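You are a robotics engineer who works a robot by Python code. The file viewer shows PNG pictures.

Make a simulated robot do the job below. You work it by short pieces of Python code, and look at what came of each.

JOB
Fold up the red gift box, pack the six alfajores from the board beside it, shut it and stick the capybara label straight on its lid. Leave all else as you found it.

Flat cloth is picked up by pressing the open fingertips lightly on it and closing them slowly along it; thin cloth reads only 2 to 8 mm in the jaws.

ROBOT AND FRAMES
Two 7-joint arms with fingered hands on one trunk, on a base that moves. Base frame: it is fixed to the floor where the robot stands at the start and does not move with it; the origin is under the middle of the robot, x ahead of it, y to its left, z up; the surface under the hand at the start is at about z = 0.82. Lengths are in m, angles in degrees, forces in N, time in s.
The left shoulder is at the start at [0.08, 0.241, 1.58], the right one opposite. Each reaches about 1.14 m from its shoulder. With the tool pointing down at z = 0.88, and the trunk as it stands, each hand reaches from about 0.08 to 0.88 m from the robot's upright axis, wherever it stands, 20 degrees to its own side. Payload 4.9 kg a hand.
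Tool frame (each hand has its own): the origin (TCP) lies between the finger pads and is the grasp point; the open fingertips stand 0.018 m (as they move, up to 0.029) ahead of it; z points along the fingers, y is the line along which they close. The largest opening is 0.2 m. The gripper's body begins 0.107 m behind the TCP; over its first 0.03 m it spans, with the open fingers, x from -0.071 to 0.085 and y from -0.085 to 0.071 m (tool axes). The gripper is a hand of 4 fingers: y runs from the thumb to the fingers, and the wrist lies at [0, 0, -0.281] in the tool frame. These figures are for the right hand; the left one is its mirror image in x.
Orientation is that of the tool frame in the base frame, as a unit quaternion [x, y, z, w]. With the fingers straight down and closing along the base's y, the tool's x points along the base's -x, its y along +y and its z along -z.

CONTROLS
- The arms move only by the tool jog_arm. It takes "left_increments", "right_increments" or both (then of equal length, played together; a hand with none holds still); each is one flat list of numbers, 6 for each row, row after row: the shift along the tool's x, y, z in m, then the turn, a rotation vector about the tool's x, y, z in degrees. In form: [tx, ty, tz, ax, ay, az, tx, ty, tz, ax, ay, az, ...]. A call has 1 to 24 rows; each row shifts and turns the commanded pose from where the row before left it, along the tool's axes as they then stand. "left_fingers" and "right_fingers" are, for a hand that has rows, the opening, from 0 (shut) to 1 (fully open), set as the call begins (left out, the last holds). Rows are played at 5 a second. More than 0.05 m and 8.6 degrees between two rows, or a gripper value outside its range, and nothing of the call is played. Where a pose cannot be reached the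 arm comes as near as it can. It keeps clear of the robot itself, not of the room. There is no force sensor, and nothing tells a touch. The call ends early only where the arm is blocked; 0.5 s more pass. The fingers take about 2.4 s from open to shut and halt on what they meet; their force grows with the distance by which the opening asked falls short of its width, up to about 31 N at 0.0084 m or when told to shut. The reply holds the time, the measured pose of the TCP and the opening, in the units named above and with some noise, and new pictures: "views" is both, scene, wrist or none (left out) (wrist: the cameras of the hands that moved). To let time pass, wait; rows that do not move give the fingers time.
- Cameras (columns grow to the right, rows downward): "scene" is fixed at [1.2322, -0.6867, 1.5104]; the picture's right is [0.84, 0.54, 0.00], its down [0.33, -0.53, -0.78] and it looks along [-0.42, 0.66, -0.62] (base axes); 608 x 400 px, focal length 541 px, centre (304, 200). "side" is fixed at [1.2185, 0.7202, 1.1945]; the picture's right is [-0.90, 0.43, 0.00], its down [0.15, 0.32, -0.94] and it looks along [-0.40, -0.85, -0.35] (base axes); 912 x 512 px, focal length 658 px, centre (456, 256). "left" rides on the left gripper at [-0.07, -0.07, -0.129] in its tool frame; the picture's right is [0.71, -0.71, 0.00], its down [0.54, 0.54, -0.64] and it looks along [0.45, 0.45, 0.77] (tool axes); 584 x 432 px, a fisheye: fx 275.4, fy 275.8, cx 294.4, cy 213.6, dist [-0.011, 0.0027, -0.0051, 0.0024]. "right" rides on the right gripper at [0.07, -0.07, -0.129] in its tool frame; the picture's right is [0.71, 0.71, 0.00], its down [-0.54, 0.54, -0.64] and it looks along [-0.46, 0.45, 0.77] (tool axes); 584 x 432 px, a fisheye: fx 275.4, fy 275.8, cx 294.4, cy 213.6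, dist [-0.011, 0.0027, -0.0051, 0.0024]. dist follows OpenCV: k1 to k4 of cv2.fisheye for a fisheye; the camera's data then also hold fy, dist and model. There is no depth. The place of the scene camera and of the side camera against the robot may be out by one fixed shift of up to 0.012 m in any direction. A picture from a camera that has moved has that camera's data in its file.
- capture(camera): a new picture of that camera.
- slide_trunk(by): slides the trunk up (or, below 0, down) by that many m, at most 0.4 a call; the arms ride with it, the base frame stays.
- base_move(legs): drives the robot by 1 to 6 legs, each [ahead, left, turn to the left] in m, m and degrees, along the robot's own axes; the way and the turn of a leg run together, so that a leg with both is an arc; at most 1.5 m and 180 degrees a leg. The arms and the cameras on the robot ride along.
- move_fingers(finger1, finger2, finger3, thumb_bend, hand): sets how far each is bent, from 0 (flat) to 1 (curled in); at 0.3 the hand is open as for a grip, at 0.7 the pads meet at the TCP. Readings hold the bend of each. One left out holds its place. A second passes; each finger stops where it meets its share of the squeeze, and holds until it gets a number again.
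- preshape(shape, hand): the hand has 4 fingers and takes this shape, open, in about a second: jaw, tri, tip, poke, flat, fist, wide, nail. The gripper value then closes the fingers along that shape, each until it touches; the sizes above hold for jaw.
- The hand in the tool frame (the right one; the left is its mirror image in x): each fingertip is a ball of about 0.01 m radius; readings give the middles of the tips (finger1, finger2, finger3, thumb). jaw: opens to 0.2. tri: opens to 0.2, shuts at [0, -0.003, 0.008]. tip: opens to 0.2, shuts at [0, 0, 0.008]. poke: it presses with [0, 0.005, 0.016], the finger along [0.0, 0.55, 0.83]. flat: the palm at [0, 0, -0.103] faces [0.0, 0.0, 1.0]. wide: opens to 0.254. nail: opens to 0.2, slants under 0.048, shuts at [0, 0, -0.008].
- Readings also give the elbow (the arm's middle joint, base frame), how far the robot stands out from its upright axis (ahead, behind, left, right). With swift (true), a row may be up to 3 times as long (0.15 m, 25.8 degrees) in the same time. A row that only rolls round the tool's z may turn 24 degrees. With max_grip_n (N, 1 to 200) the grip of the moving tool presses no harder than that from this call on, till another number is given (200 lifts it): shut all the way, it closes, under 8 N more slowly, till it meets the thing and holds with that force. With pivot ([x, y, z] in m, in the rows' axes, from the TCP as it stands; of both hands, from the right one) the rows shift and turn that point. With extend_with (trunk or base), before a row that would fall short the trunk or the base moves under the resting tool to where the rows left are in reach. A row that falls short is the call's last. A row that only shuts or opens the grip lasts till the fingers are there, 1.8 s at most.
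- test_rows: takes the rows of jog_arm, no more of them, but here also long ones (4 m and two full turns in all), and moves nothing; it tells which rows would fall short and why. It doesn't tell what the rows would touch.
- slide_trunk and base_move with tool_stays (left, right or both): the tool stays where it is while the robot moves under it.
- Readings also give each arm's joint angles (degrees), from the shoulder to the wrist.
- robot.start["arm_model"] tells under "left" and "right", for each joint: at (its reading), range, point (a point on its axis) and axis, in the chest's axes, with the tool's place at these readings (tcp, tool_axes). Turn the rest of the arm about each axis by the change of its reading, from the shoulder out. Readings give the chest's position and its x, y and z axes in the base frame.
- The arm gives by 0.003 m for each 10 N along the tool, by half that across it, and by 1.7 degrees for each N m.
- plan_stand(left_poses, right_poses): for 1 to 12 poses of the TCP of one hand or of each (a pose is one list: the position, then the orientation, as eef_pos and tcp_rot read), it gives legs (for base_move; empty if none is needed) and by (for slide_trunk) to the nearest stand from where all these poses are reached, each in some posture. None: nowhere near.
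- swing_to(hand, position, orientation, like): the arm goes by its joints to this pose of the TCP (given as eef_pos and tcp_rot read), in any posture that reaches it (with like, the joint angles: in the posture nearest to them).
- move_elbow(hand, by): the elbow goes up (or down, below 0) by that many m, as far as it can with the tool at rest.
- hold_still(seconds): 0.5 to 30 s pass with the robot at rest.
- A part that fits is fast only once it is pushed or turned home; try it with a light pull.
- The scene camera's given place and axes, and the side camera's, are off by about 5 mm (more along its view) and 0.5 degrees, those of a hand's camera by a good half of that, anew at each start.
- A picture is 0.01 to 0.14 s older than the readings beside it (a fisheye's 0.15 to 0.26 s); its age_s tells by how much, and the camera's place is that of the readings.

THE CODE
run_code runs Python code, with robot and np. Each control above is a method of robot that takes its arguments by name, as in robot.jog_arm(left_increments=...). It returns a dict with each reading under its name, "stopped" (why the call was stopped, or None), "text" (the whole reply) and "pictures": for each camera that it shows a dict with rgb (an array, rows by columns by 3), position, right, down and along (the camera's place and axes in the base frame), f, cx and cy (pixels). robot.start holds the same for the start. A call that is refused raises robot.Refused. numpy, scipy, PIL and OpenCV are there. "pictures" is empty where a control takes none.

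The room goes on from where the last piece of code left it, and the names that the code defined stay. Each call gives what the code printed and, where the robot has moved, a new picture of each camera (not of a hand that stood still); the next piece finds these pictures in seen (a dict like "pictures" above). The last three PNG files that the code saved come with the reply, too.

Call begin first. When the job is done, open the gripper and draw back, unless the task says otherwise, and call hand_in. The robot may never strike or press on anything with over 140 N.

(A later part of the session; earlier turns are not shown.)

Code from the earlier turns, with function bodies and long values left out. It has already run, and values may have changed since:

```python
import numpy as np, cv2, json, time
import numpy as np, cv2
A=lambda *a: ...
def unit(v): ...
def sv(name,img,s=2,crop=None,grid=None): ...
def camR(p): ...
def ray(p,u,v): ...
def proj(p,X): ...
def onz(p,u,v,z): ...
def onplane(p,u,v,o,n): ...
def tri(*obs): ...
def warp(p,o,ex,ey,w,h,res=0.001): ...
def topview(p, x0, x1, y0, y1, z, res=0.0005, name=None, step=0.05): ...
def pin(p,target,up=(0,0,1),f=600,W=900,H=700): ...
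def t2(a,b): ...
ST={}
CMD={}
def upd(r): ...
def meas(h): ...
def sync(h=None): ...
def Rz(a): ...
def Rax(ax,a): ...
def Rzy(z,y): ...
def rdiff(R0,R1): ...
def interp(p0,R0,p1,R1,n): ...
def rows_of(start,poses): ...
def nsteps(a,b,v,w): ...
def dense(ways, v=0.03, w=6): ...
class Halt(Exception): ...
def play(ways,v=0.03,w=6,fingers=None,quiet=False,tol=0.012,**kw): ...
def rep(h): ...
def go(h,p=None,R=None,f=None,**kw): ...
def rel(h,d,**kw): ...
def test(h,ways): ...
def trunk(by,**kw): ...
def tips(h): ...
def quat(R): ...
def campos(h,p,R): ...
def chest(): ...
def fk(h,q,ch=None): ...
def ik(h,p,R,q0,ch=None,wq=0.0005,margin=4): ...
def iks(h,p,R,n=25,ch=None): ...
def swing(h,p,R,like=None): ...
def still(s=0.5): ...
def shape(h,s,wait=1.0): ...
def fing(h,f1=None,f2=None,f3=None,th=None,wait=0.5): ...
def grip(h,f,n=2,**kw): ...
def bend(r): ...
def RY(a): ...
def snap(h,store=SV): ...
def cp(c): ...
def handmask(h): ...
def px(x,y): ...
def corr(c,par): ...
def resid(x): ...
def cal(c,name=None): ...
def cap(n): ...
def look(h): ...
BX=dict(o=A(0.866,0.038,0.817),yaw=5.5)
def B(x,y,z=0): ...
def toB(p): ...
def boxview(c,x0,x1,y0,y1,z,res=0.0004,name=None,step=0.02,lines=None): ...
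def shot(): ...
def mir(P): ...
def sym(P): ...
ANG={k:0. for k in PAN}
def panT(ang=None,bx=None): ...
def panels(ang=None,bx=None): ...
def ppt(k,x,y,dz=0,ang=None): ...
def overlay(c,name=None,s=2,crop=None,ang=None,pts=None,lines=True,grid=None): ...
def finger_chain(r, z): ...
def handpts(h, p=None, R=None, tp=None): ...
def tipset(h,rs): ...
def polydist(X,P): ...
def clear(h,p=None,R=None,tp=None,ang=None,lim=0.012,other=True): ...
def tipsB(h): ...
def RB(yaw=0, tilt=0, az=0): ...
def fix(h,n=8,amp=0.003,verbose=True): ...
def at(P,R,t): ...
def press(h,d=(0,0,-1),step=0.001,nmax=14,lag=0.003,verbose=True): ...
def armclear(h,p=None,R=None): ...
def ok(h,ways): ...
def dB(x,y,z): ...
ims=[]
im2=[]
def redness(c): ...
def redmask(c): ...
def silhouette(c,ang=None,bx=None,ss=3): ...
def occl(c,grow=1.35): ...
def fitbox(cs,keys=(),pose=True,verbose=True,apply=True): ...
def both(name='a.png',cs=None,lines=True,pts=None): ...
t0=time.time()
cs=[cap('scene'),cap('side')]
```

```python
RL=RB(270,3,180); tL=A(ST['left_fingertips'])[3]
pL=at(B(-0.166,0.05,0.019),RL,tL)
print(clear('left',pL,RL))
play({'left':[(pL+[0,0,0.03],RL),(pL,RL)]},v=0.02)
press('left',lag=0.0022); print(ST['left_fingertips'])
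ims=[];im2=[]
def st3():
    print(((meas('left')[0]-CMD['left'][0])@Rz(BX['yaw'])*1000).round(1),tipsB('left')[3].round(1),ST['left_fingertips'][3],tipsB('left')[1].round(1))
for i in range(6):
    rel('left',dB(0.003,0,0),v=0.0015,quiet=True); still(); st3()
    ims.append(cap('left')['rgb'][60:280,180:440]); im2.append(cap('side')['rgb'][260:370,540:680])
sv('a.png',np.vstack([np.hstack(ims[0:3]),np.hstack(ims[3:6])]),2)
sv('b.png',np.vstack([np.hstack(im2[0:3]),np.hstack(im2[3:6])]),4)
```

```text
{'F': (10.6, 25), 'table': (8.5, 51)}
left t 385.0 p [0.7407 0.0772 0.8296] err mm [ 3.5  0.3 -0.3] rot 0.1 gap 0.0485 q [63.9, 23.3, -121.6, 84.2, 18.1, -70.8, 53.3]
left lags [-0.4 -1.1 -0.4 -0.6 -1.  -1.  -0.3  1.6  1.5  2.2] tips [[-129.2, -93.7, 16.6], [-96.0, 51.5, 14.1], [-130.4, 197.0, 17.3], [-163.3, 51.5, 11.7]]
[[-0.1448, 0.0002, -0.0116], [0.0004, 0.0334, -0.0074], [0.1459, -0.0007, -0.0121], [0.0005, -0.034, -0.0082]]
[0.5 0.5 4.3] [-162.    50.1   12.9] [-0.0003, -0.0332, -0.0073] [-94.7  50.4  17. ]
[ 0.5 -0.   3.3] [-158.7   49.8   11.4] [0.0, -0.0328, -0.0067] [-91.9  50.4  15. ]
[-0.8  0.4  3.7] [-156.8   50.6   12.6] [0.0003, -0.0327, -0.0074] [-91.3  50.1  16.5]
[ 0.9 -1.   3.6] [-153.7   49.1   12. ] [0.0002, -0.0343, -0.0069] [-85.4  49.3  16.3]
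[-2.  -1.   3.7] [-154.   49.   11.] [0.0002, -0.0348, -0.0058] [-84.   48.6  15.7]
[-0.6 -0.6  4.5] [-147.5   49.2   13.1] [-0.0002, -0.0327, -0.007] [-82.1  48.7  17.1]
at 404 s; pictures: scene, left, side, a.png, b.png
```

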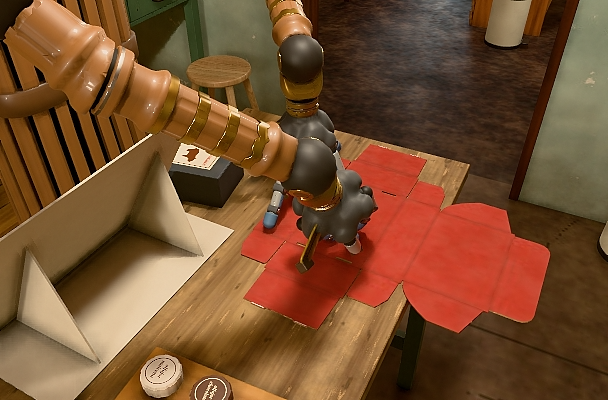

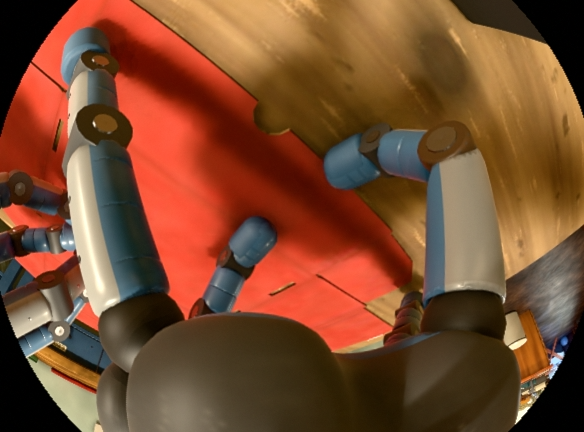

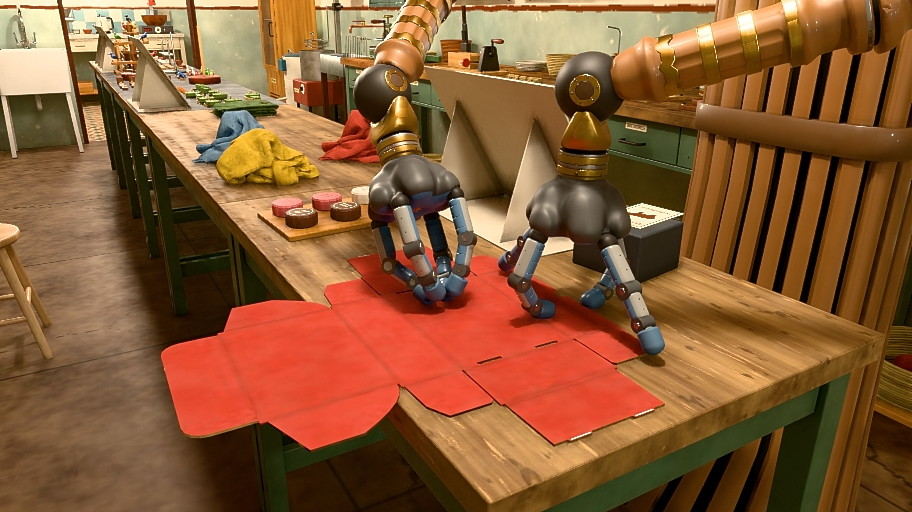

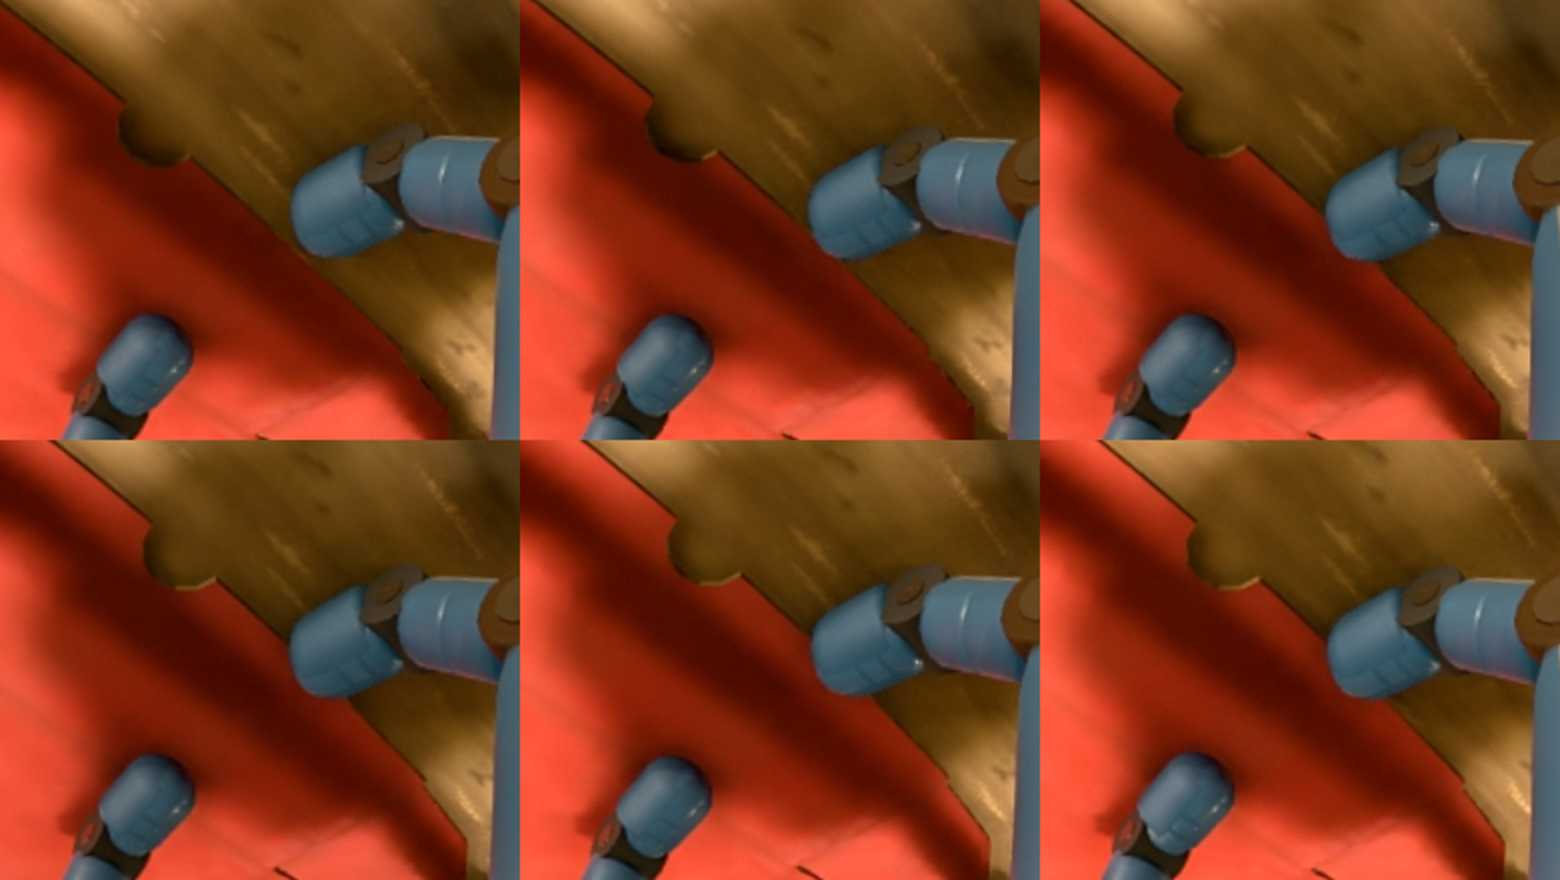

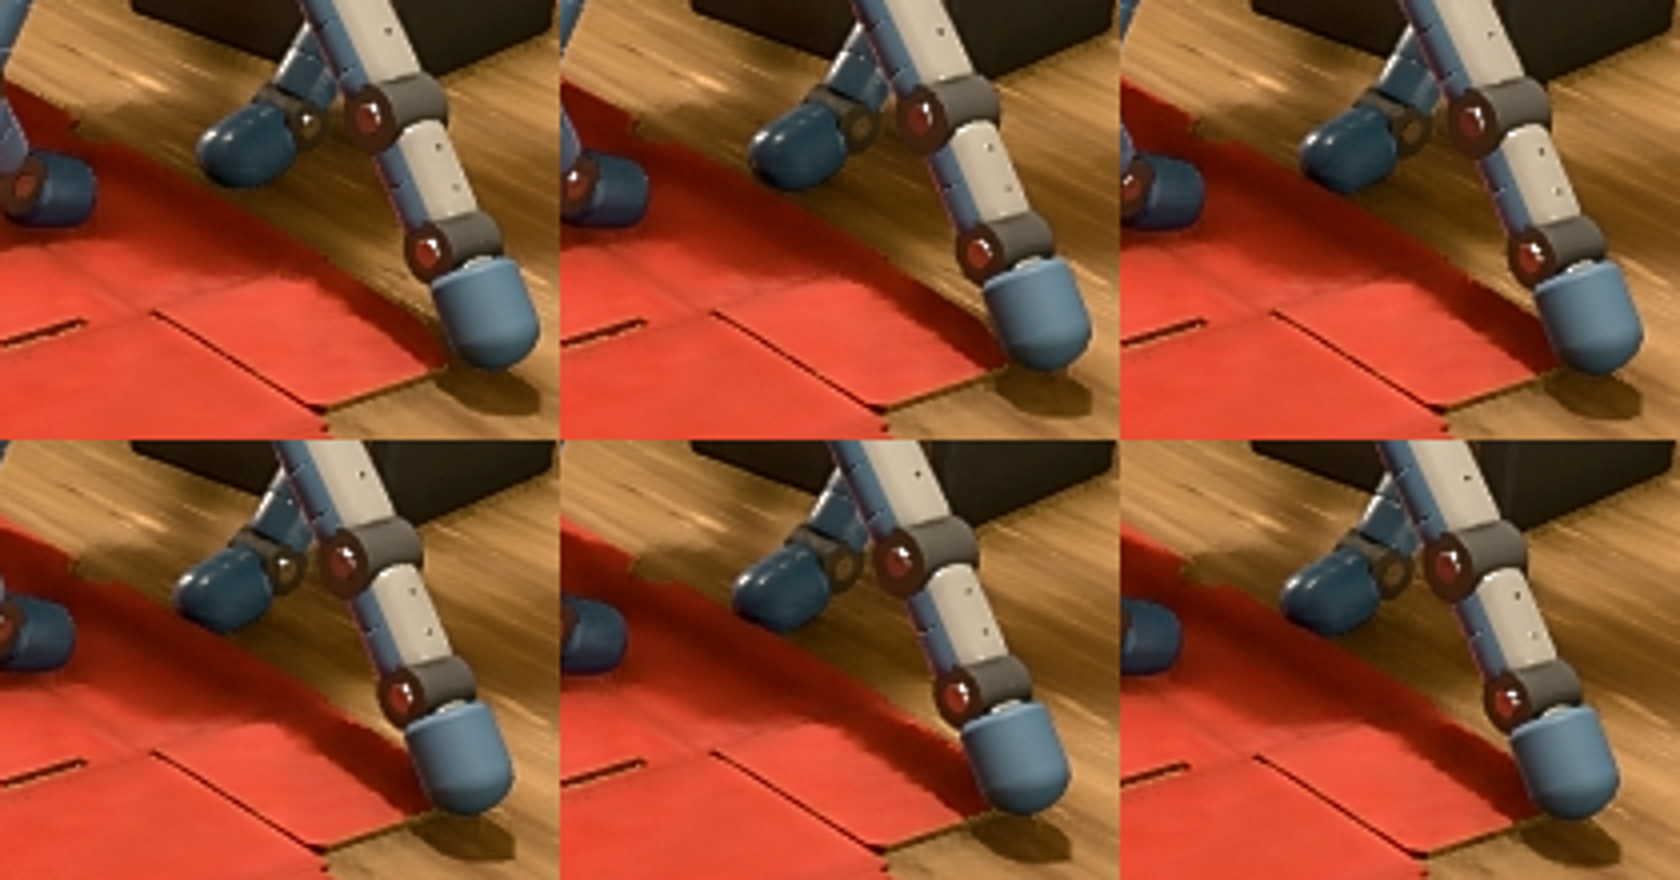

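```python
ims=[];im2=[]
for i in range(6):
    rel('left',dB(0.0003,0,0.002),v=0.001,quiet=True); still(); st3()
    ims.append(cap('left')['rgb'][60:280,180:440]); im2.append(cap('side')['rgb'][260:370,540:680])
sv('a.png',np.vstack([np.hstack(ims[0:3]),np.hstack(ims[3:6])]),2)
sv('b.png',np.vstack([np.hstack(im2[0:3]),np.hstack(im2[3:6])]),4)
```

```text
[-0.8 -0.6  2.7] [-147.4   49.1   13.3] [-0.0002, -0.0327, -0.007] [-80.9  48.7  17.1]
[-0.5 -0.4  0.4] [-147.5   48.8   12. ] [-0.0006, -0.0333, -0.0062] [-80.5  48.9  17. ]
[ 0.1  0.6 -0.5] [-146.6   49.9   13. ] [-0.0006, -0.0333, -0.0062] [-79.6  49.9  18.2]
[ 0.5 -0.2 -0.9] [-146.6   49.6   12.9] [0.0, -0.0341, -0.0046] [-78.9  49.   19.9]
[ 0.7  1.  -0.4] [-146.6   50.5   14.6] [-0.0004, -0.0346, -0.0039] [-78.4  50.2  22.4]
[ 0.4  0.9 -0.8] [-146.6   50.3   16.2] [-0.0004, -0.0346, -0.0039] [-78.4  50.2  24.1]
at 414 s; pictures: scene, left, side, a.png, b.png
```

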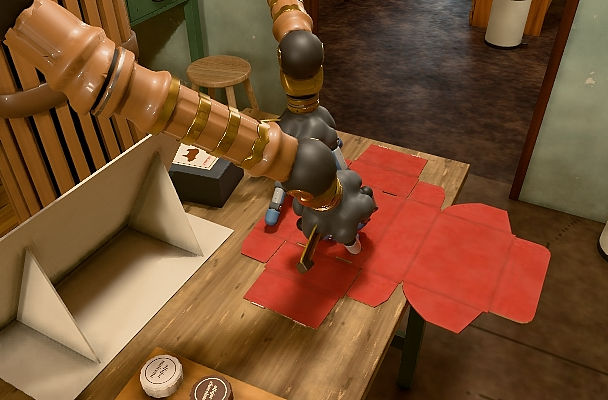

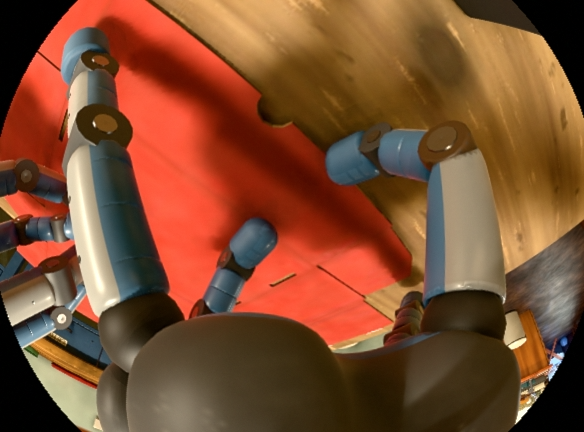

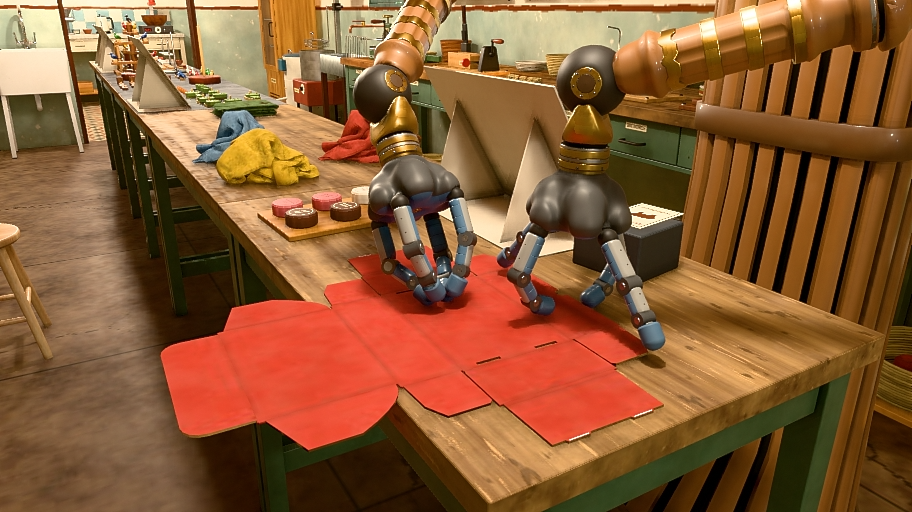

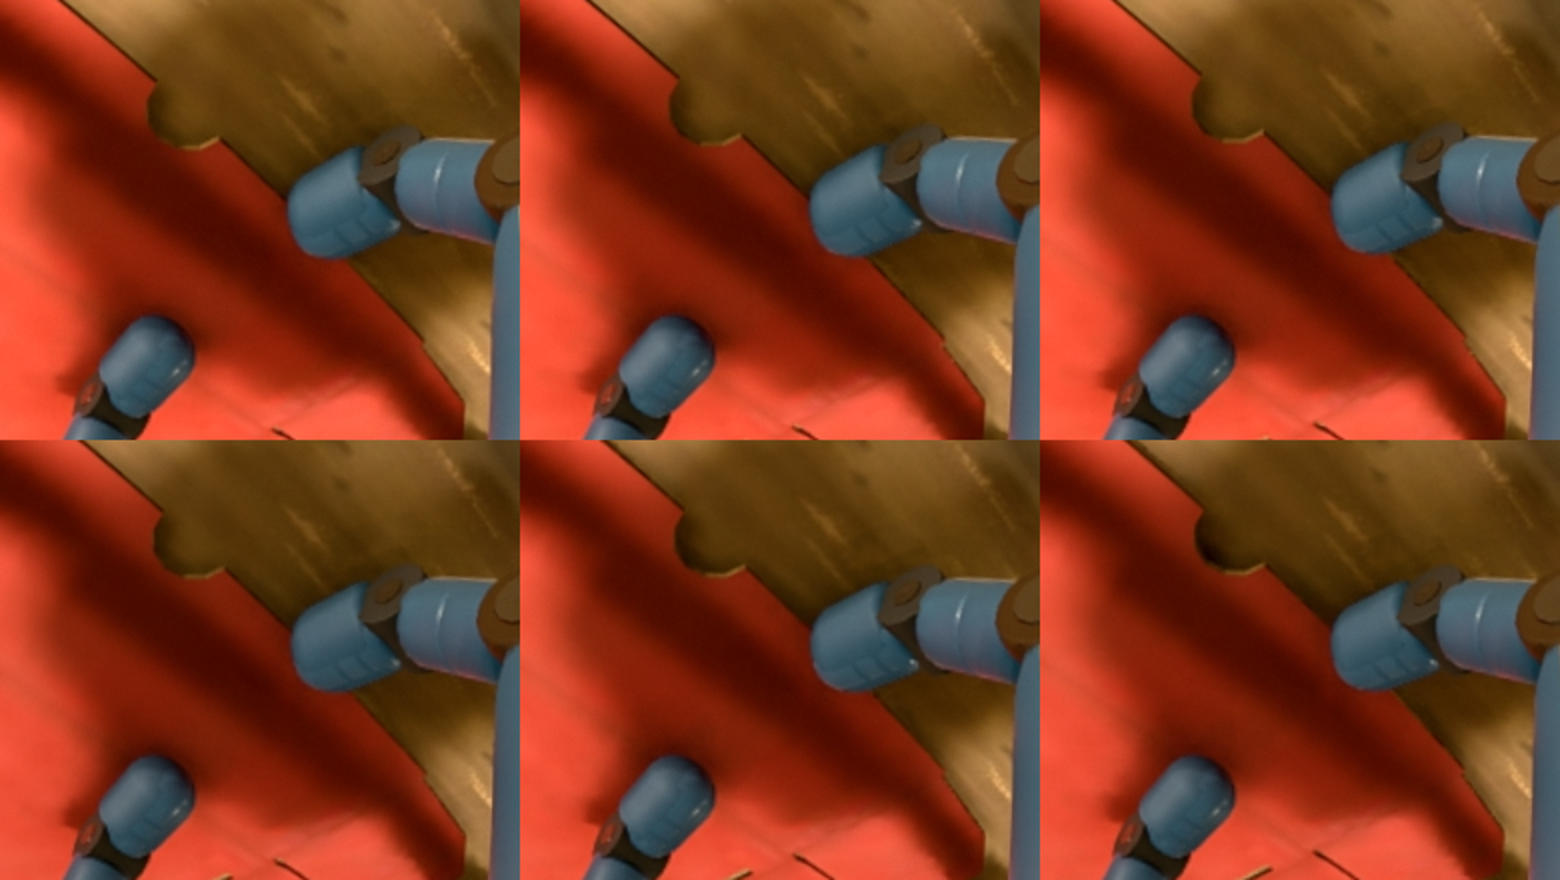

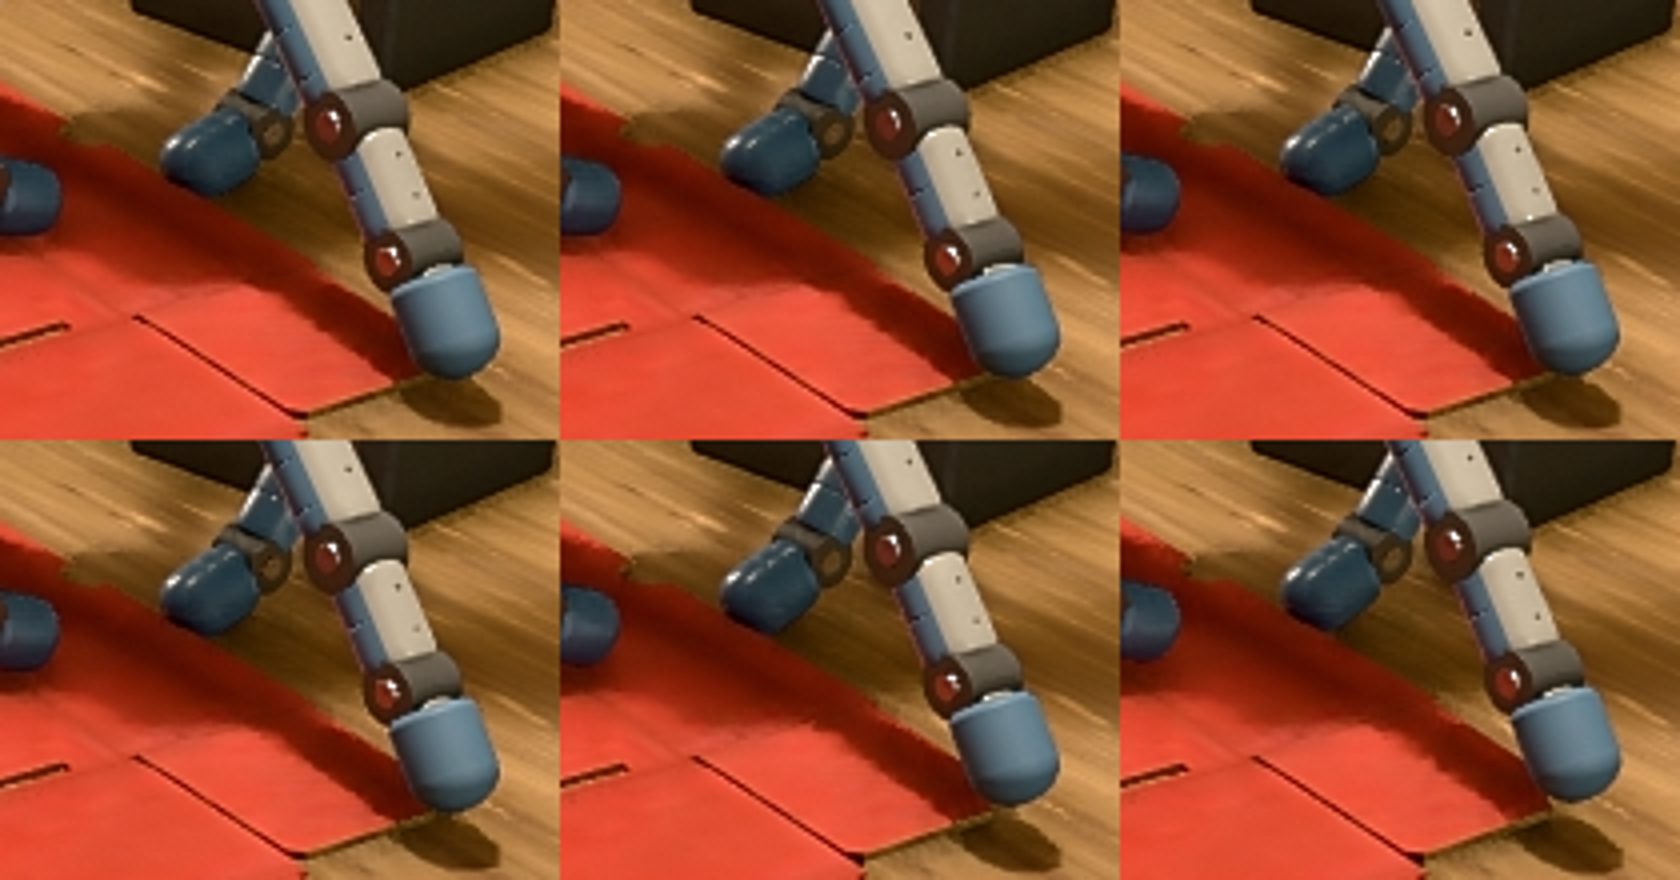

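```python
ims=[];im2=[]
th=3.0
for i in range(6):
    t2=th+3
    d=0.0725*A(np.cos(np.radians(th))-np.cos(np.radians(t2)),0,np.sin(np.radians(t2))-np.sin(np.radians(th)))+A(0.0002,0,0); th=t2
    rel('left',dB(*d),v=0.0013,quiet=True); still(); st3()
    ims.append(cap('left')['rgb'][60:280,180:440]); im2.append(cap('side')['rgb'][260:370,540:680])
sv('a.png',np.vstack([np.hstack(ims[0:3]),np.hstack(ims[3:6])]),2)
sv('b.png',np.vstack([np.hstack(im2[0:3]),np.hstack(im2[3:6])]),4)
```

```text
[ 0.1 -0.6 -0.2] [-146.3   48.7   25.1] [-0.0005, -0.0342, -0.0084] [-78.3  48.7  28.5]
[ 0.   0.2 -0.8] [-145.6   49.6   28.2] [-0.0005, -0.0342, -0.0084] [-77.6  49.5  31.6]
[ 0.9  0.2 -0.2] [-143.8   49.4   32.5] [-0.0005, -0.0342, -0.0084] [-75.8  49.6  35.8]
[ 1.2 -0.4  0.5] [-142.4   48.8   36.9] [-0.0005, -0.0342, -0.0084] [-74.4  48.9  40.2]
[ 1.1  1.5 -0.5] [-141.3   50.7   39.6] [-0.0005, -0.0342, -0.0084] [-73.2  50.8  42.9]
[ 0.4  1.4 -0.3] [-140.5   50.6   43.4] [-0.0005, -0.0342, -0.0084] [-72.4  50.8  46.7]
at 423 s; pictures: scene, left, side, a.png, b.png
```

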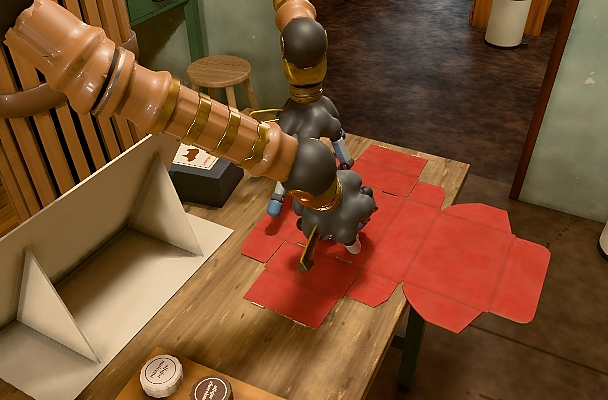

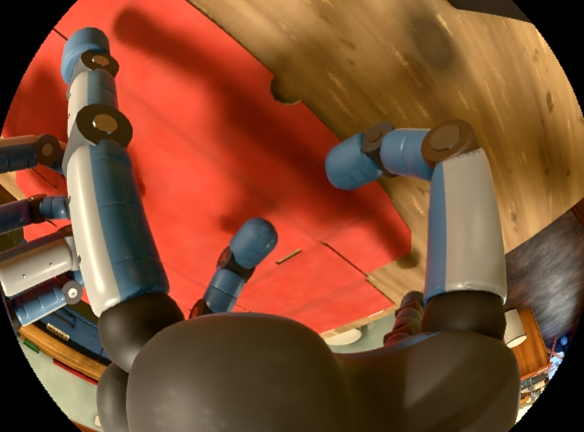

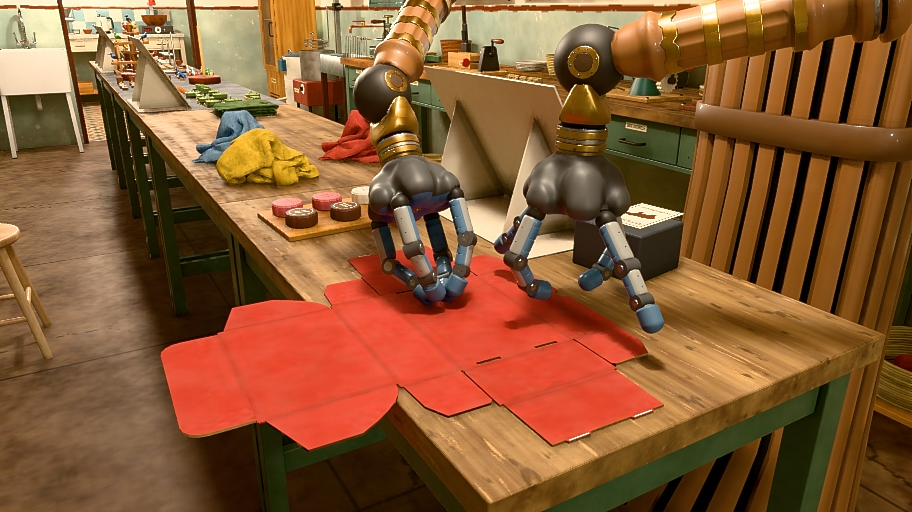

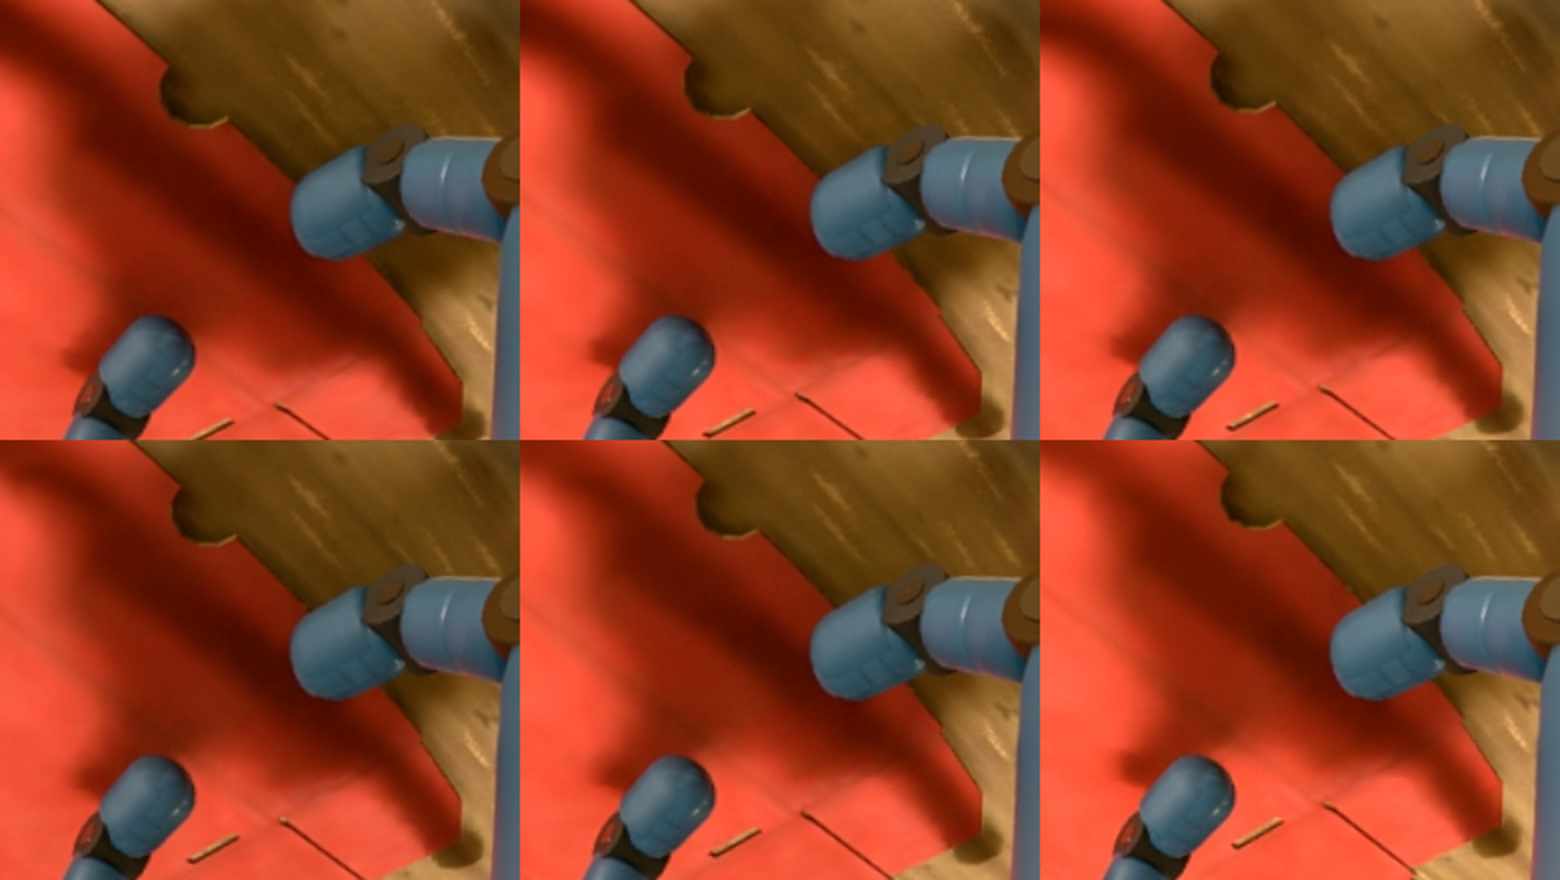

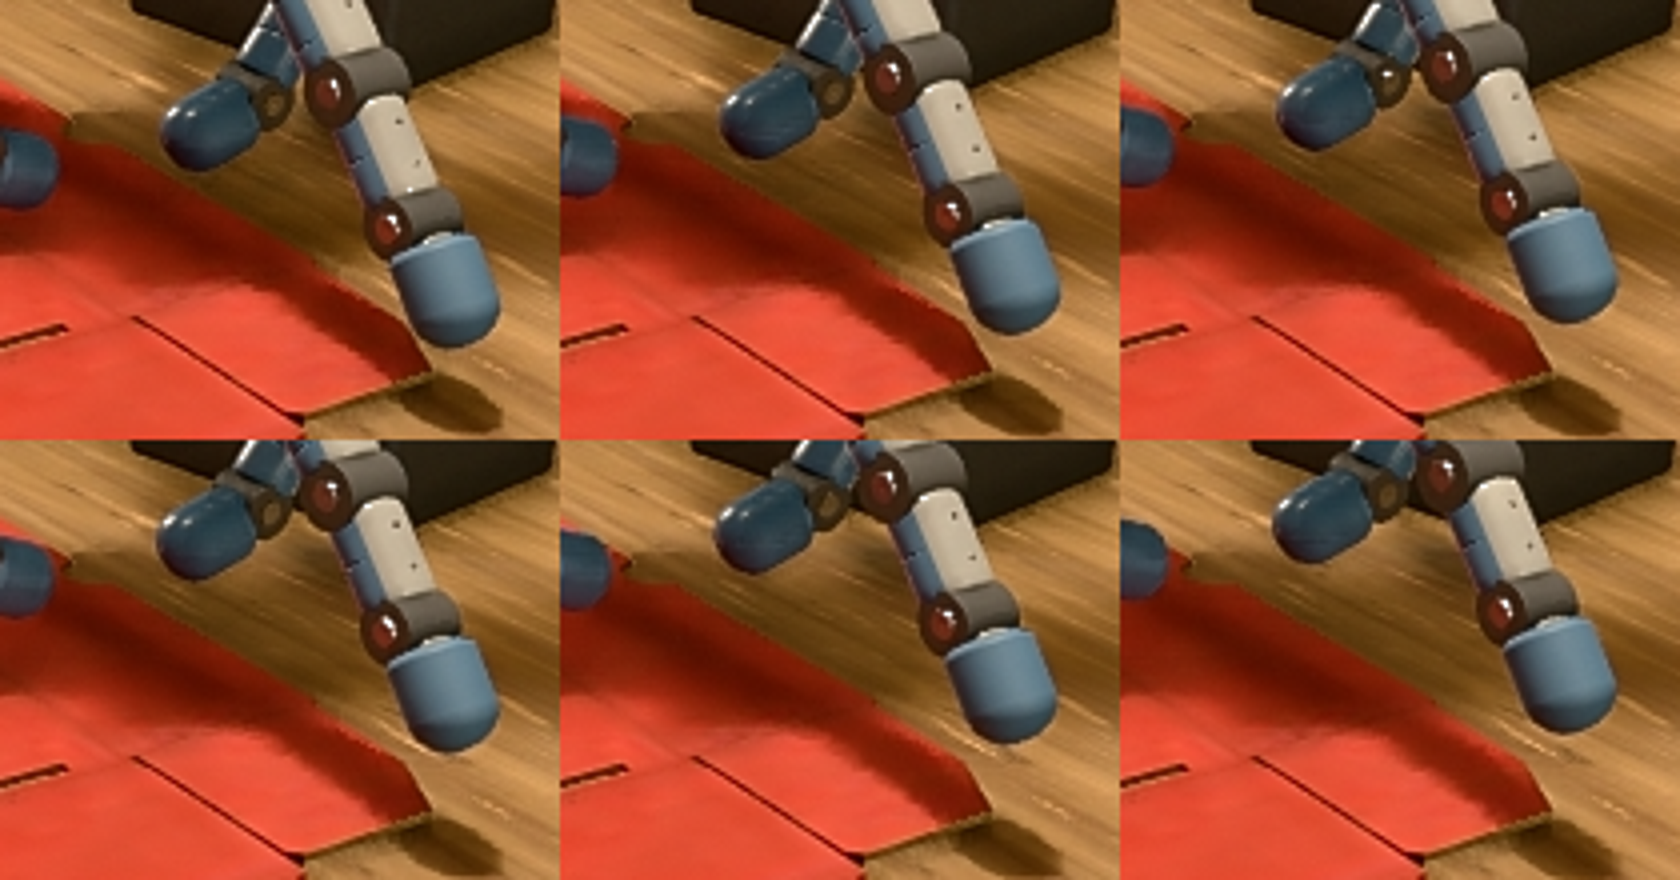

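```python
rel('left',dB(-0.02,0,0.03)); still()
cs=[cap('scene'),cap('side'),cap('left'),cap('right')]
fitbox(cs[:3],['F']); fitbox(cs[:3],['F'])
overlay(cs[1],'a.png',7,crop=(520,260,700,390)); overlay(cs[2],'b.png',2); overlay(cs[3],'c.png',6,crop=(400,30,584,250))
```

```text
left t 424.4 p [0.7439 0.079  0.8841] err mm [1.  1.6 0. ] rot 0.2 gap 0.0486 q [66.2, 26.0, -122.8, 93.4, 19.3, -77.6, 54.9]
fit cost 23161->16864 shift mm [ 5.5 -0.5] o [0.8785 0.038  0.817 ] yaw 4.00 {'F': np.float64(19.0)}
fit cost 16864->16864 shift mm [0. 0.] o [0.8785 0.038  0.817 ] yaw 4.00 {'F': np.float64(19.0)}
at 425 s; pictures: scene, left, side, a.png, b.png, c.png
```

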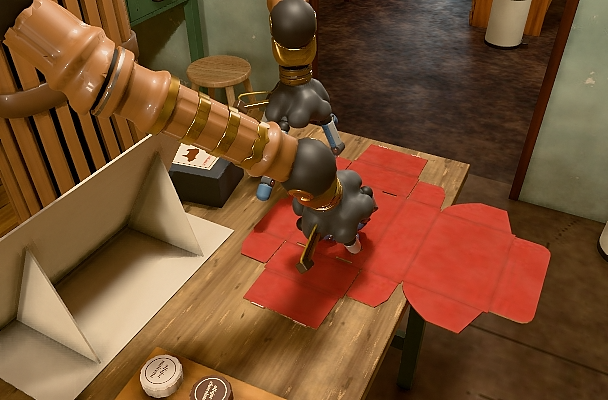

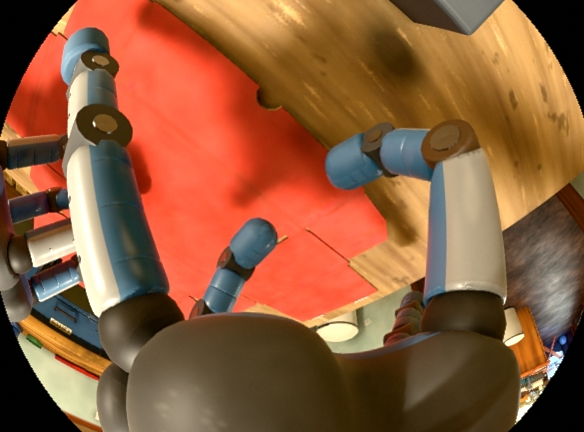

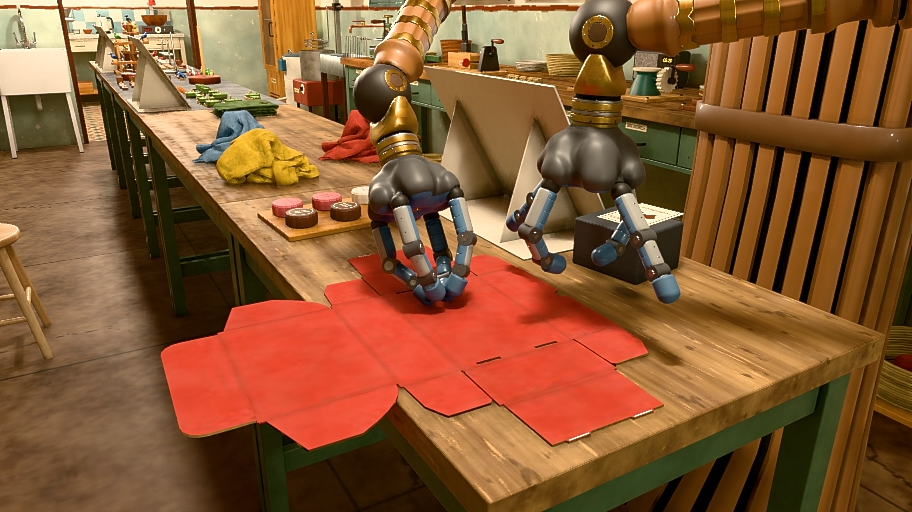

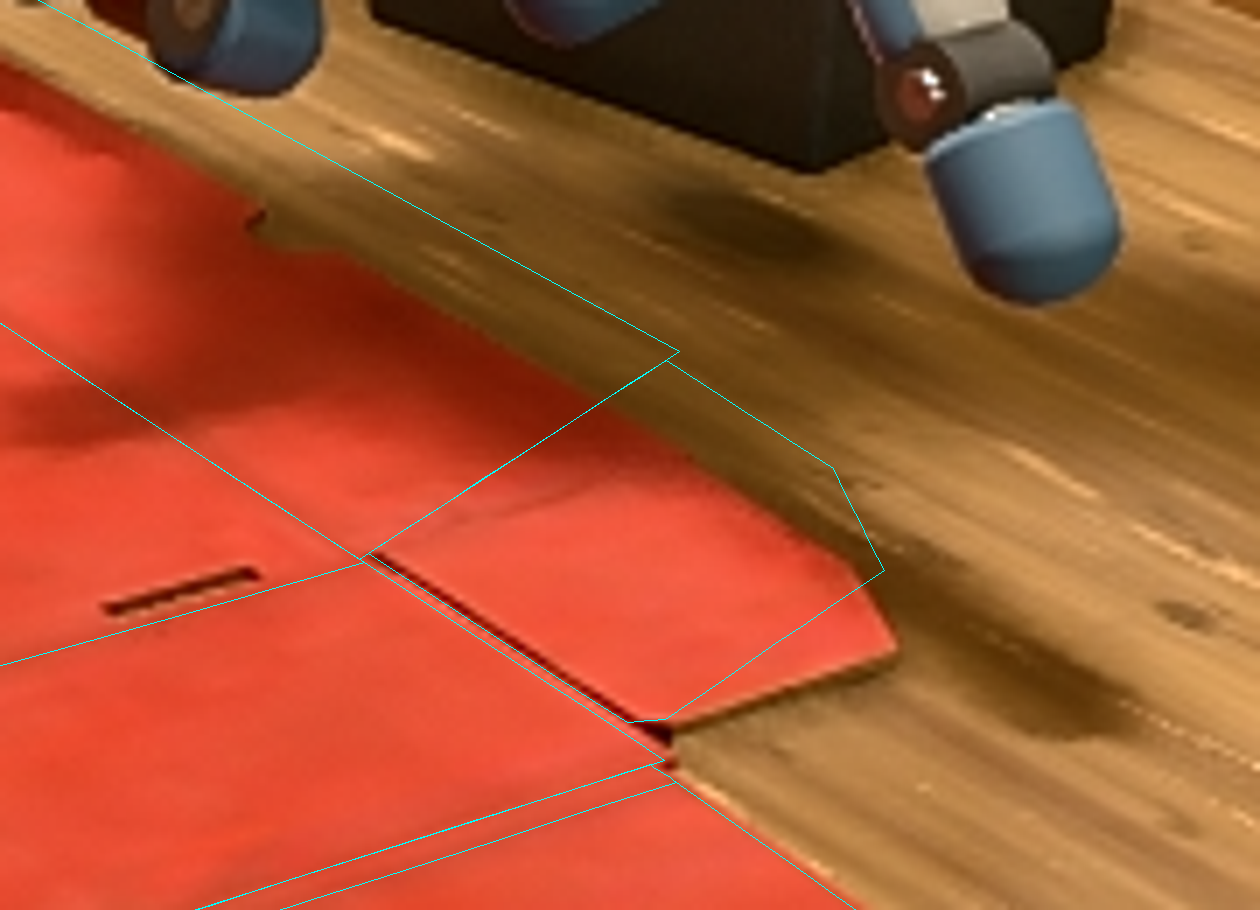

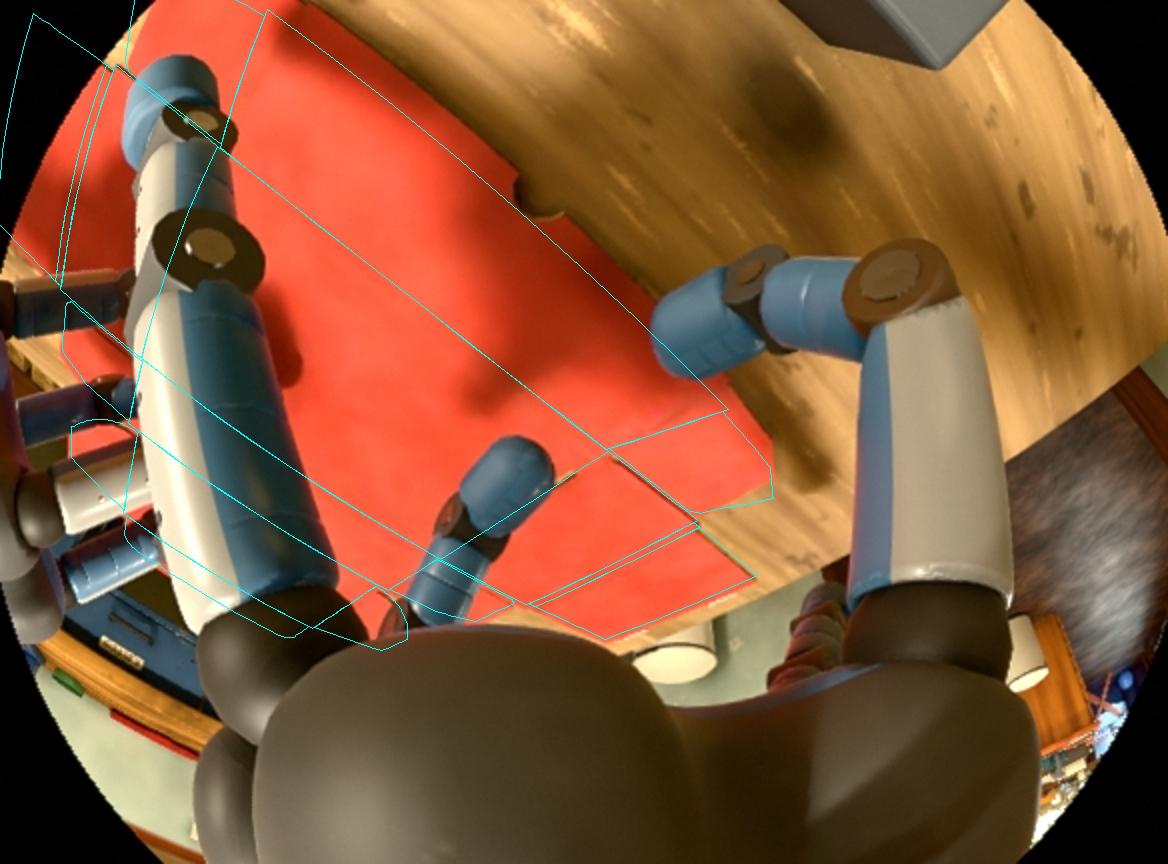

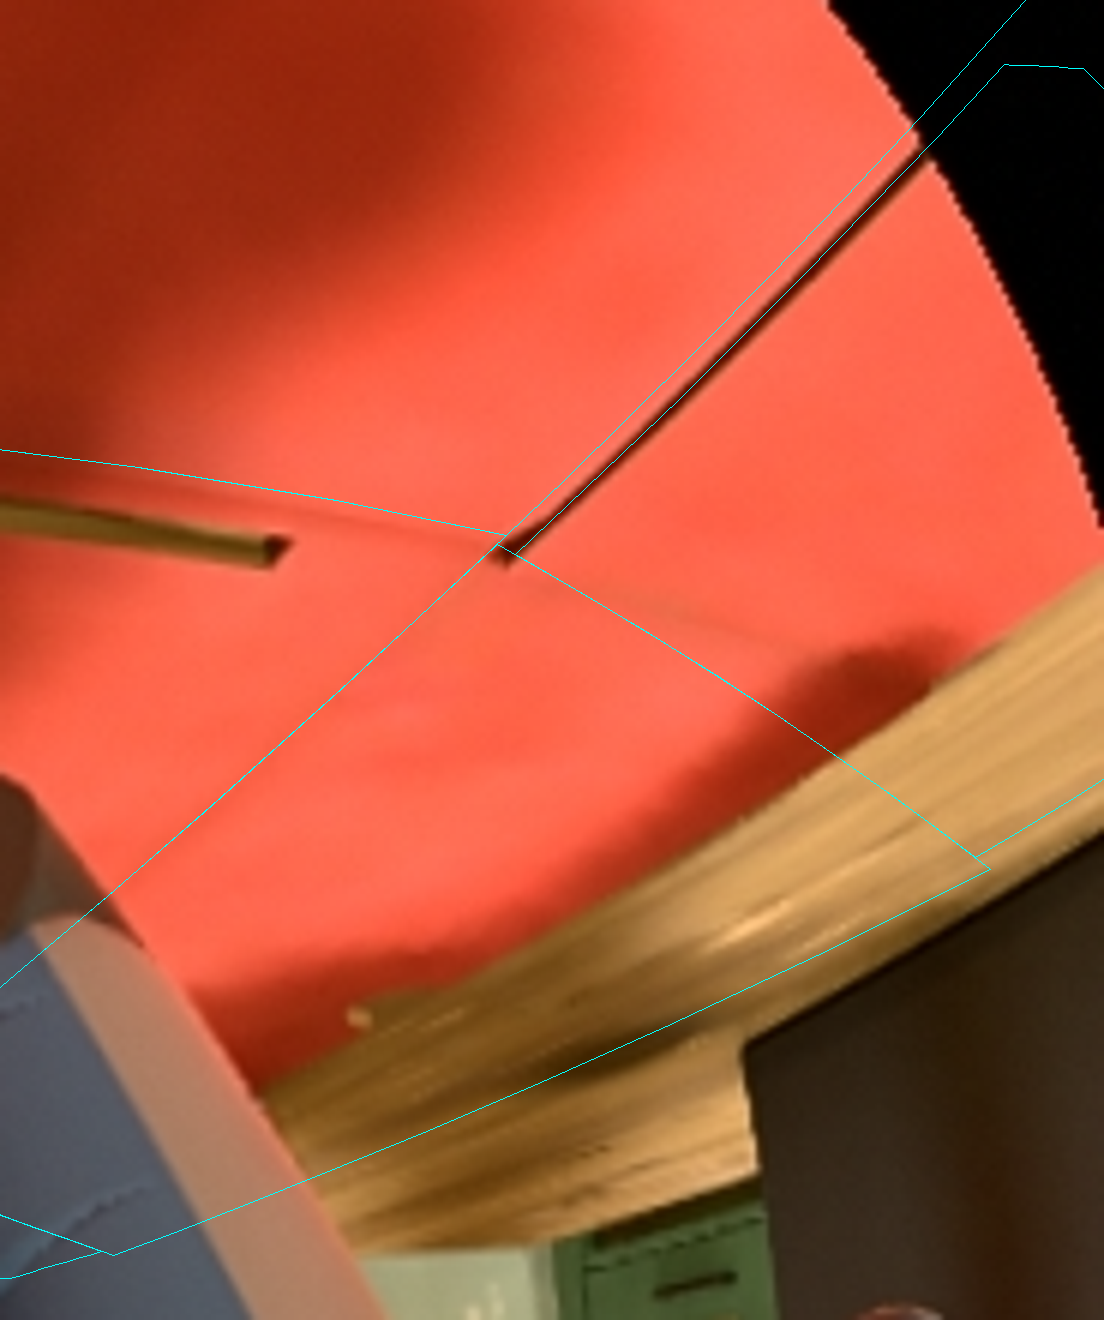

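```python
src=open('/workdir/lib5.py').read().replace("return (im[...,0]>1.9*im[...,1])&(im[...,0]>45)&(im[...,2]>0.45*im[...,1])","return (im[...,0]>2.1*im[...,1]+4)&(im[...,0]>45)")
open('/workdir/lib5.py','w').write(src); exec(src)
ANG['F']=0
fitbox(cs[:2],['F']); 
sv('a.png',np.hstack([(redmask(c)*255).astype(np.uint8)[:400] for c in cs[:3]]),0.8)
overlay(cs[1],'b.png',7,crop=(520,260,700,390)); overlay(cs[3],'c.png',4,crop=(400,30,584,250))
```

```text
fit cost 3247->2780 shift mm [0.  1.5] o [0.8785 0.0395 0.817 ] yaw 3.70 {'F': np.float64(2.5)}
at 425 s; pictures: a.png, b.png, c.png
```

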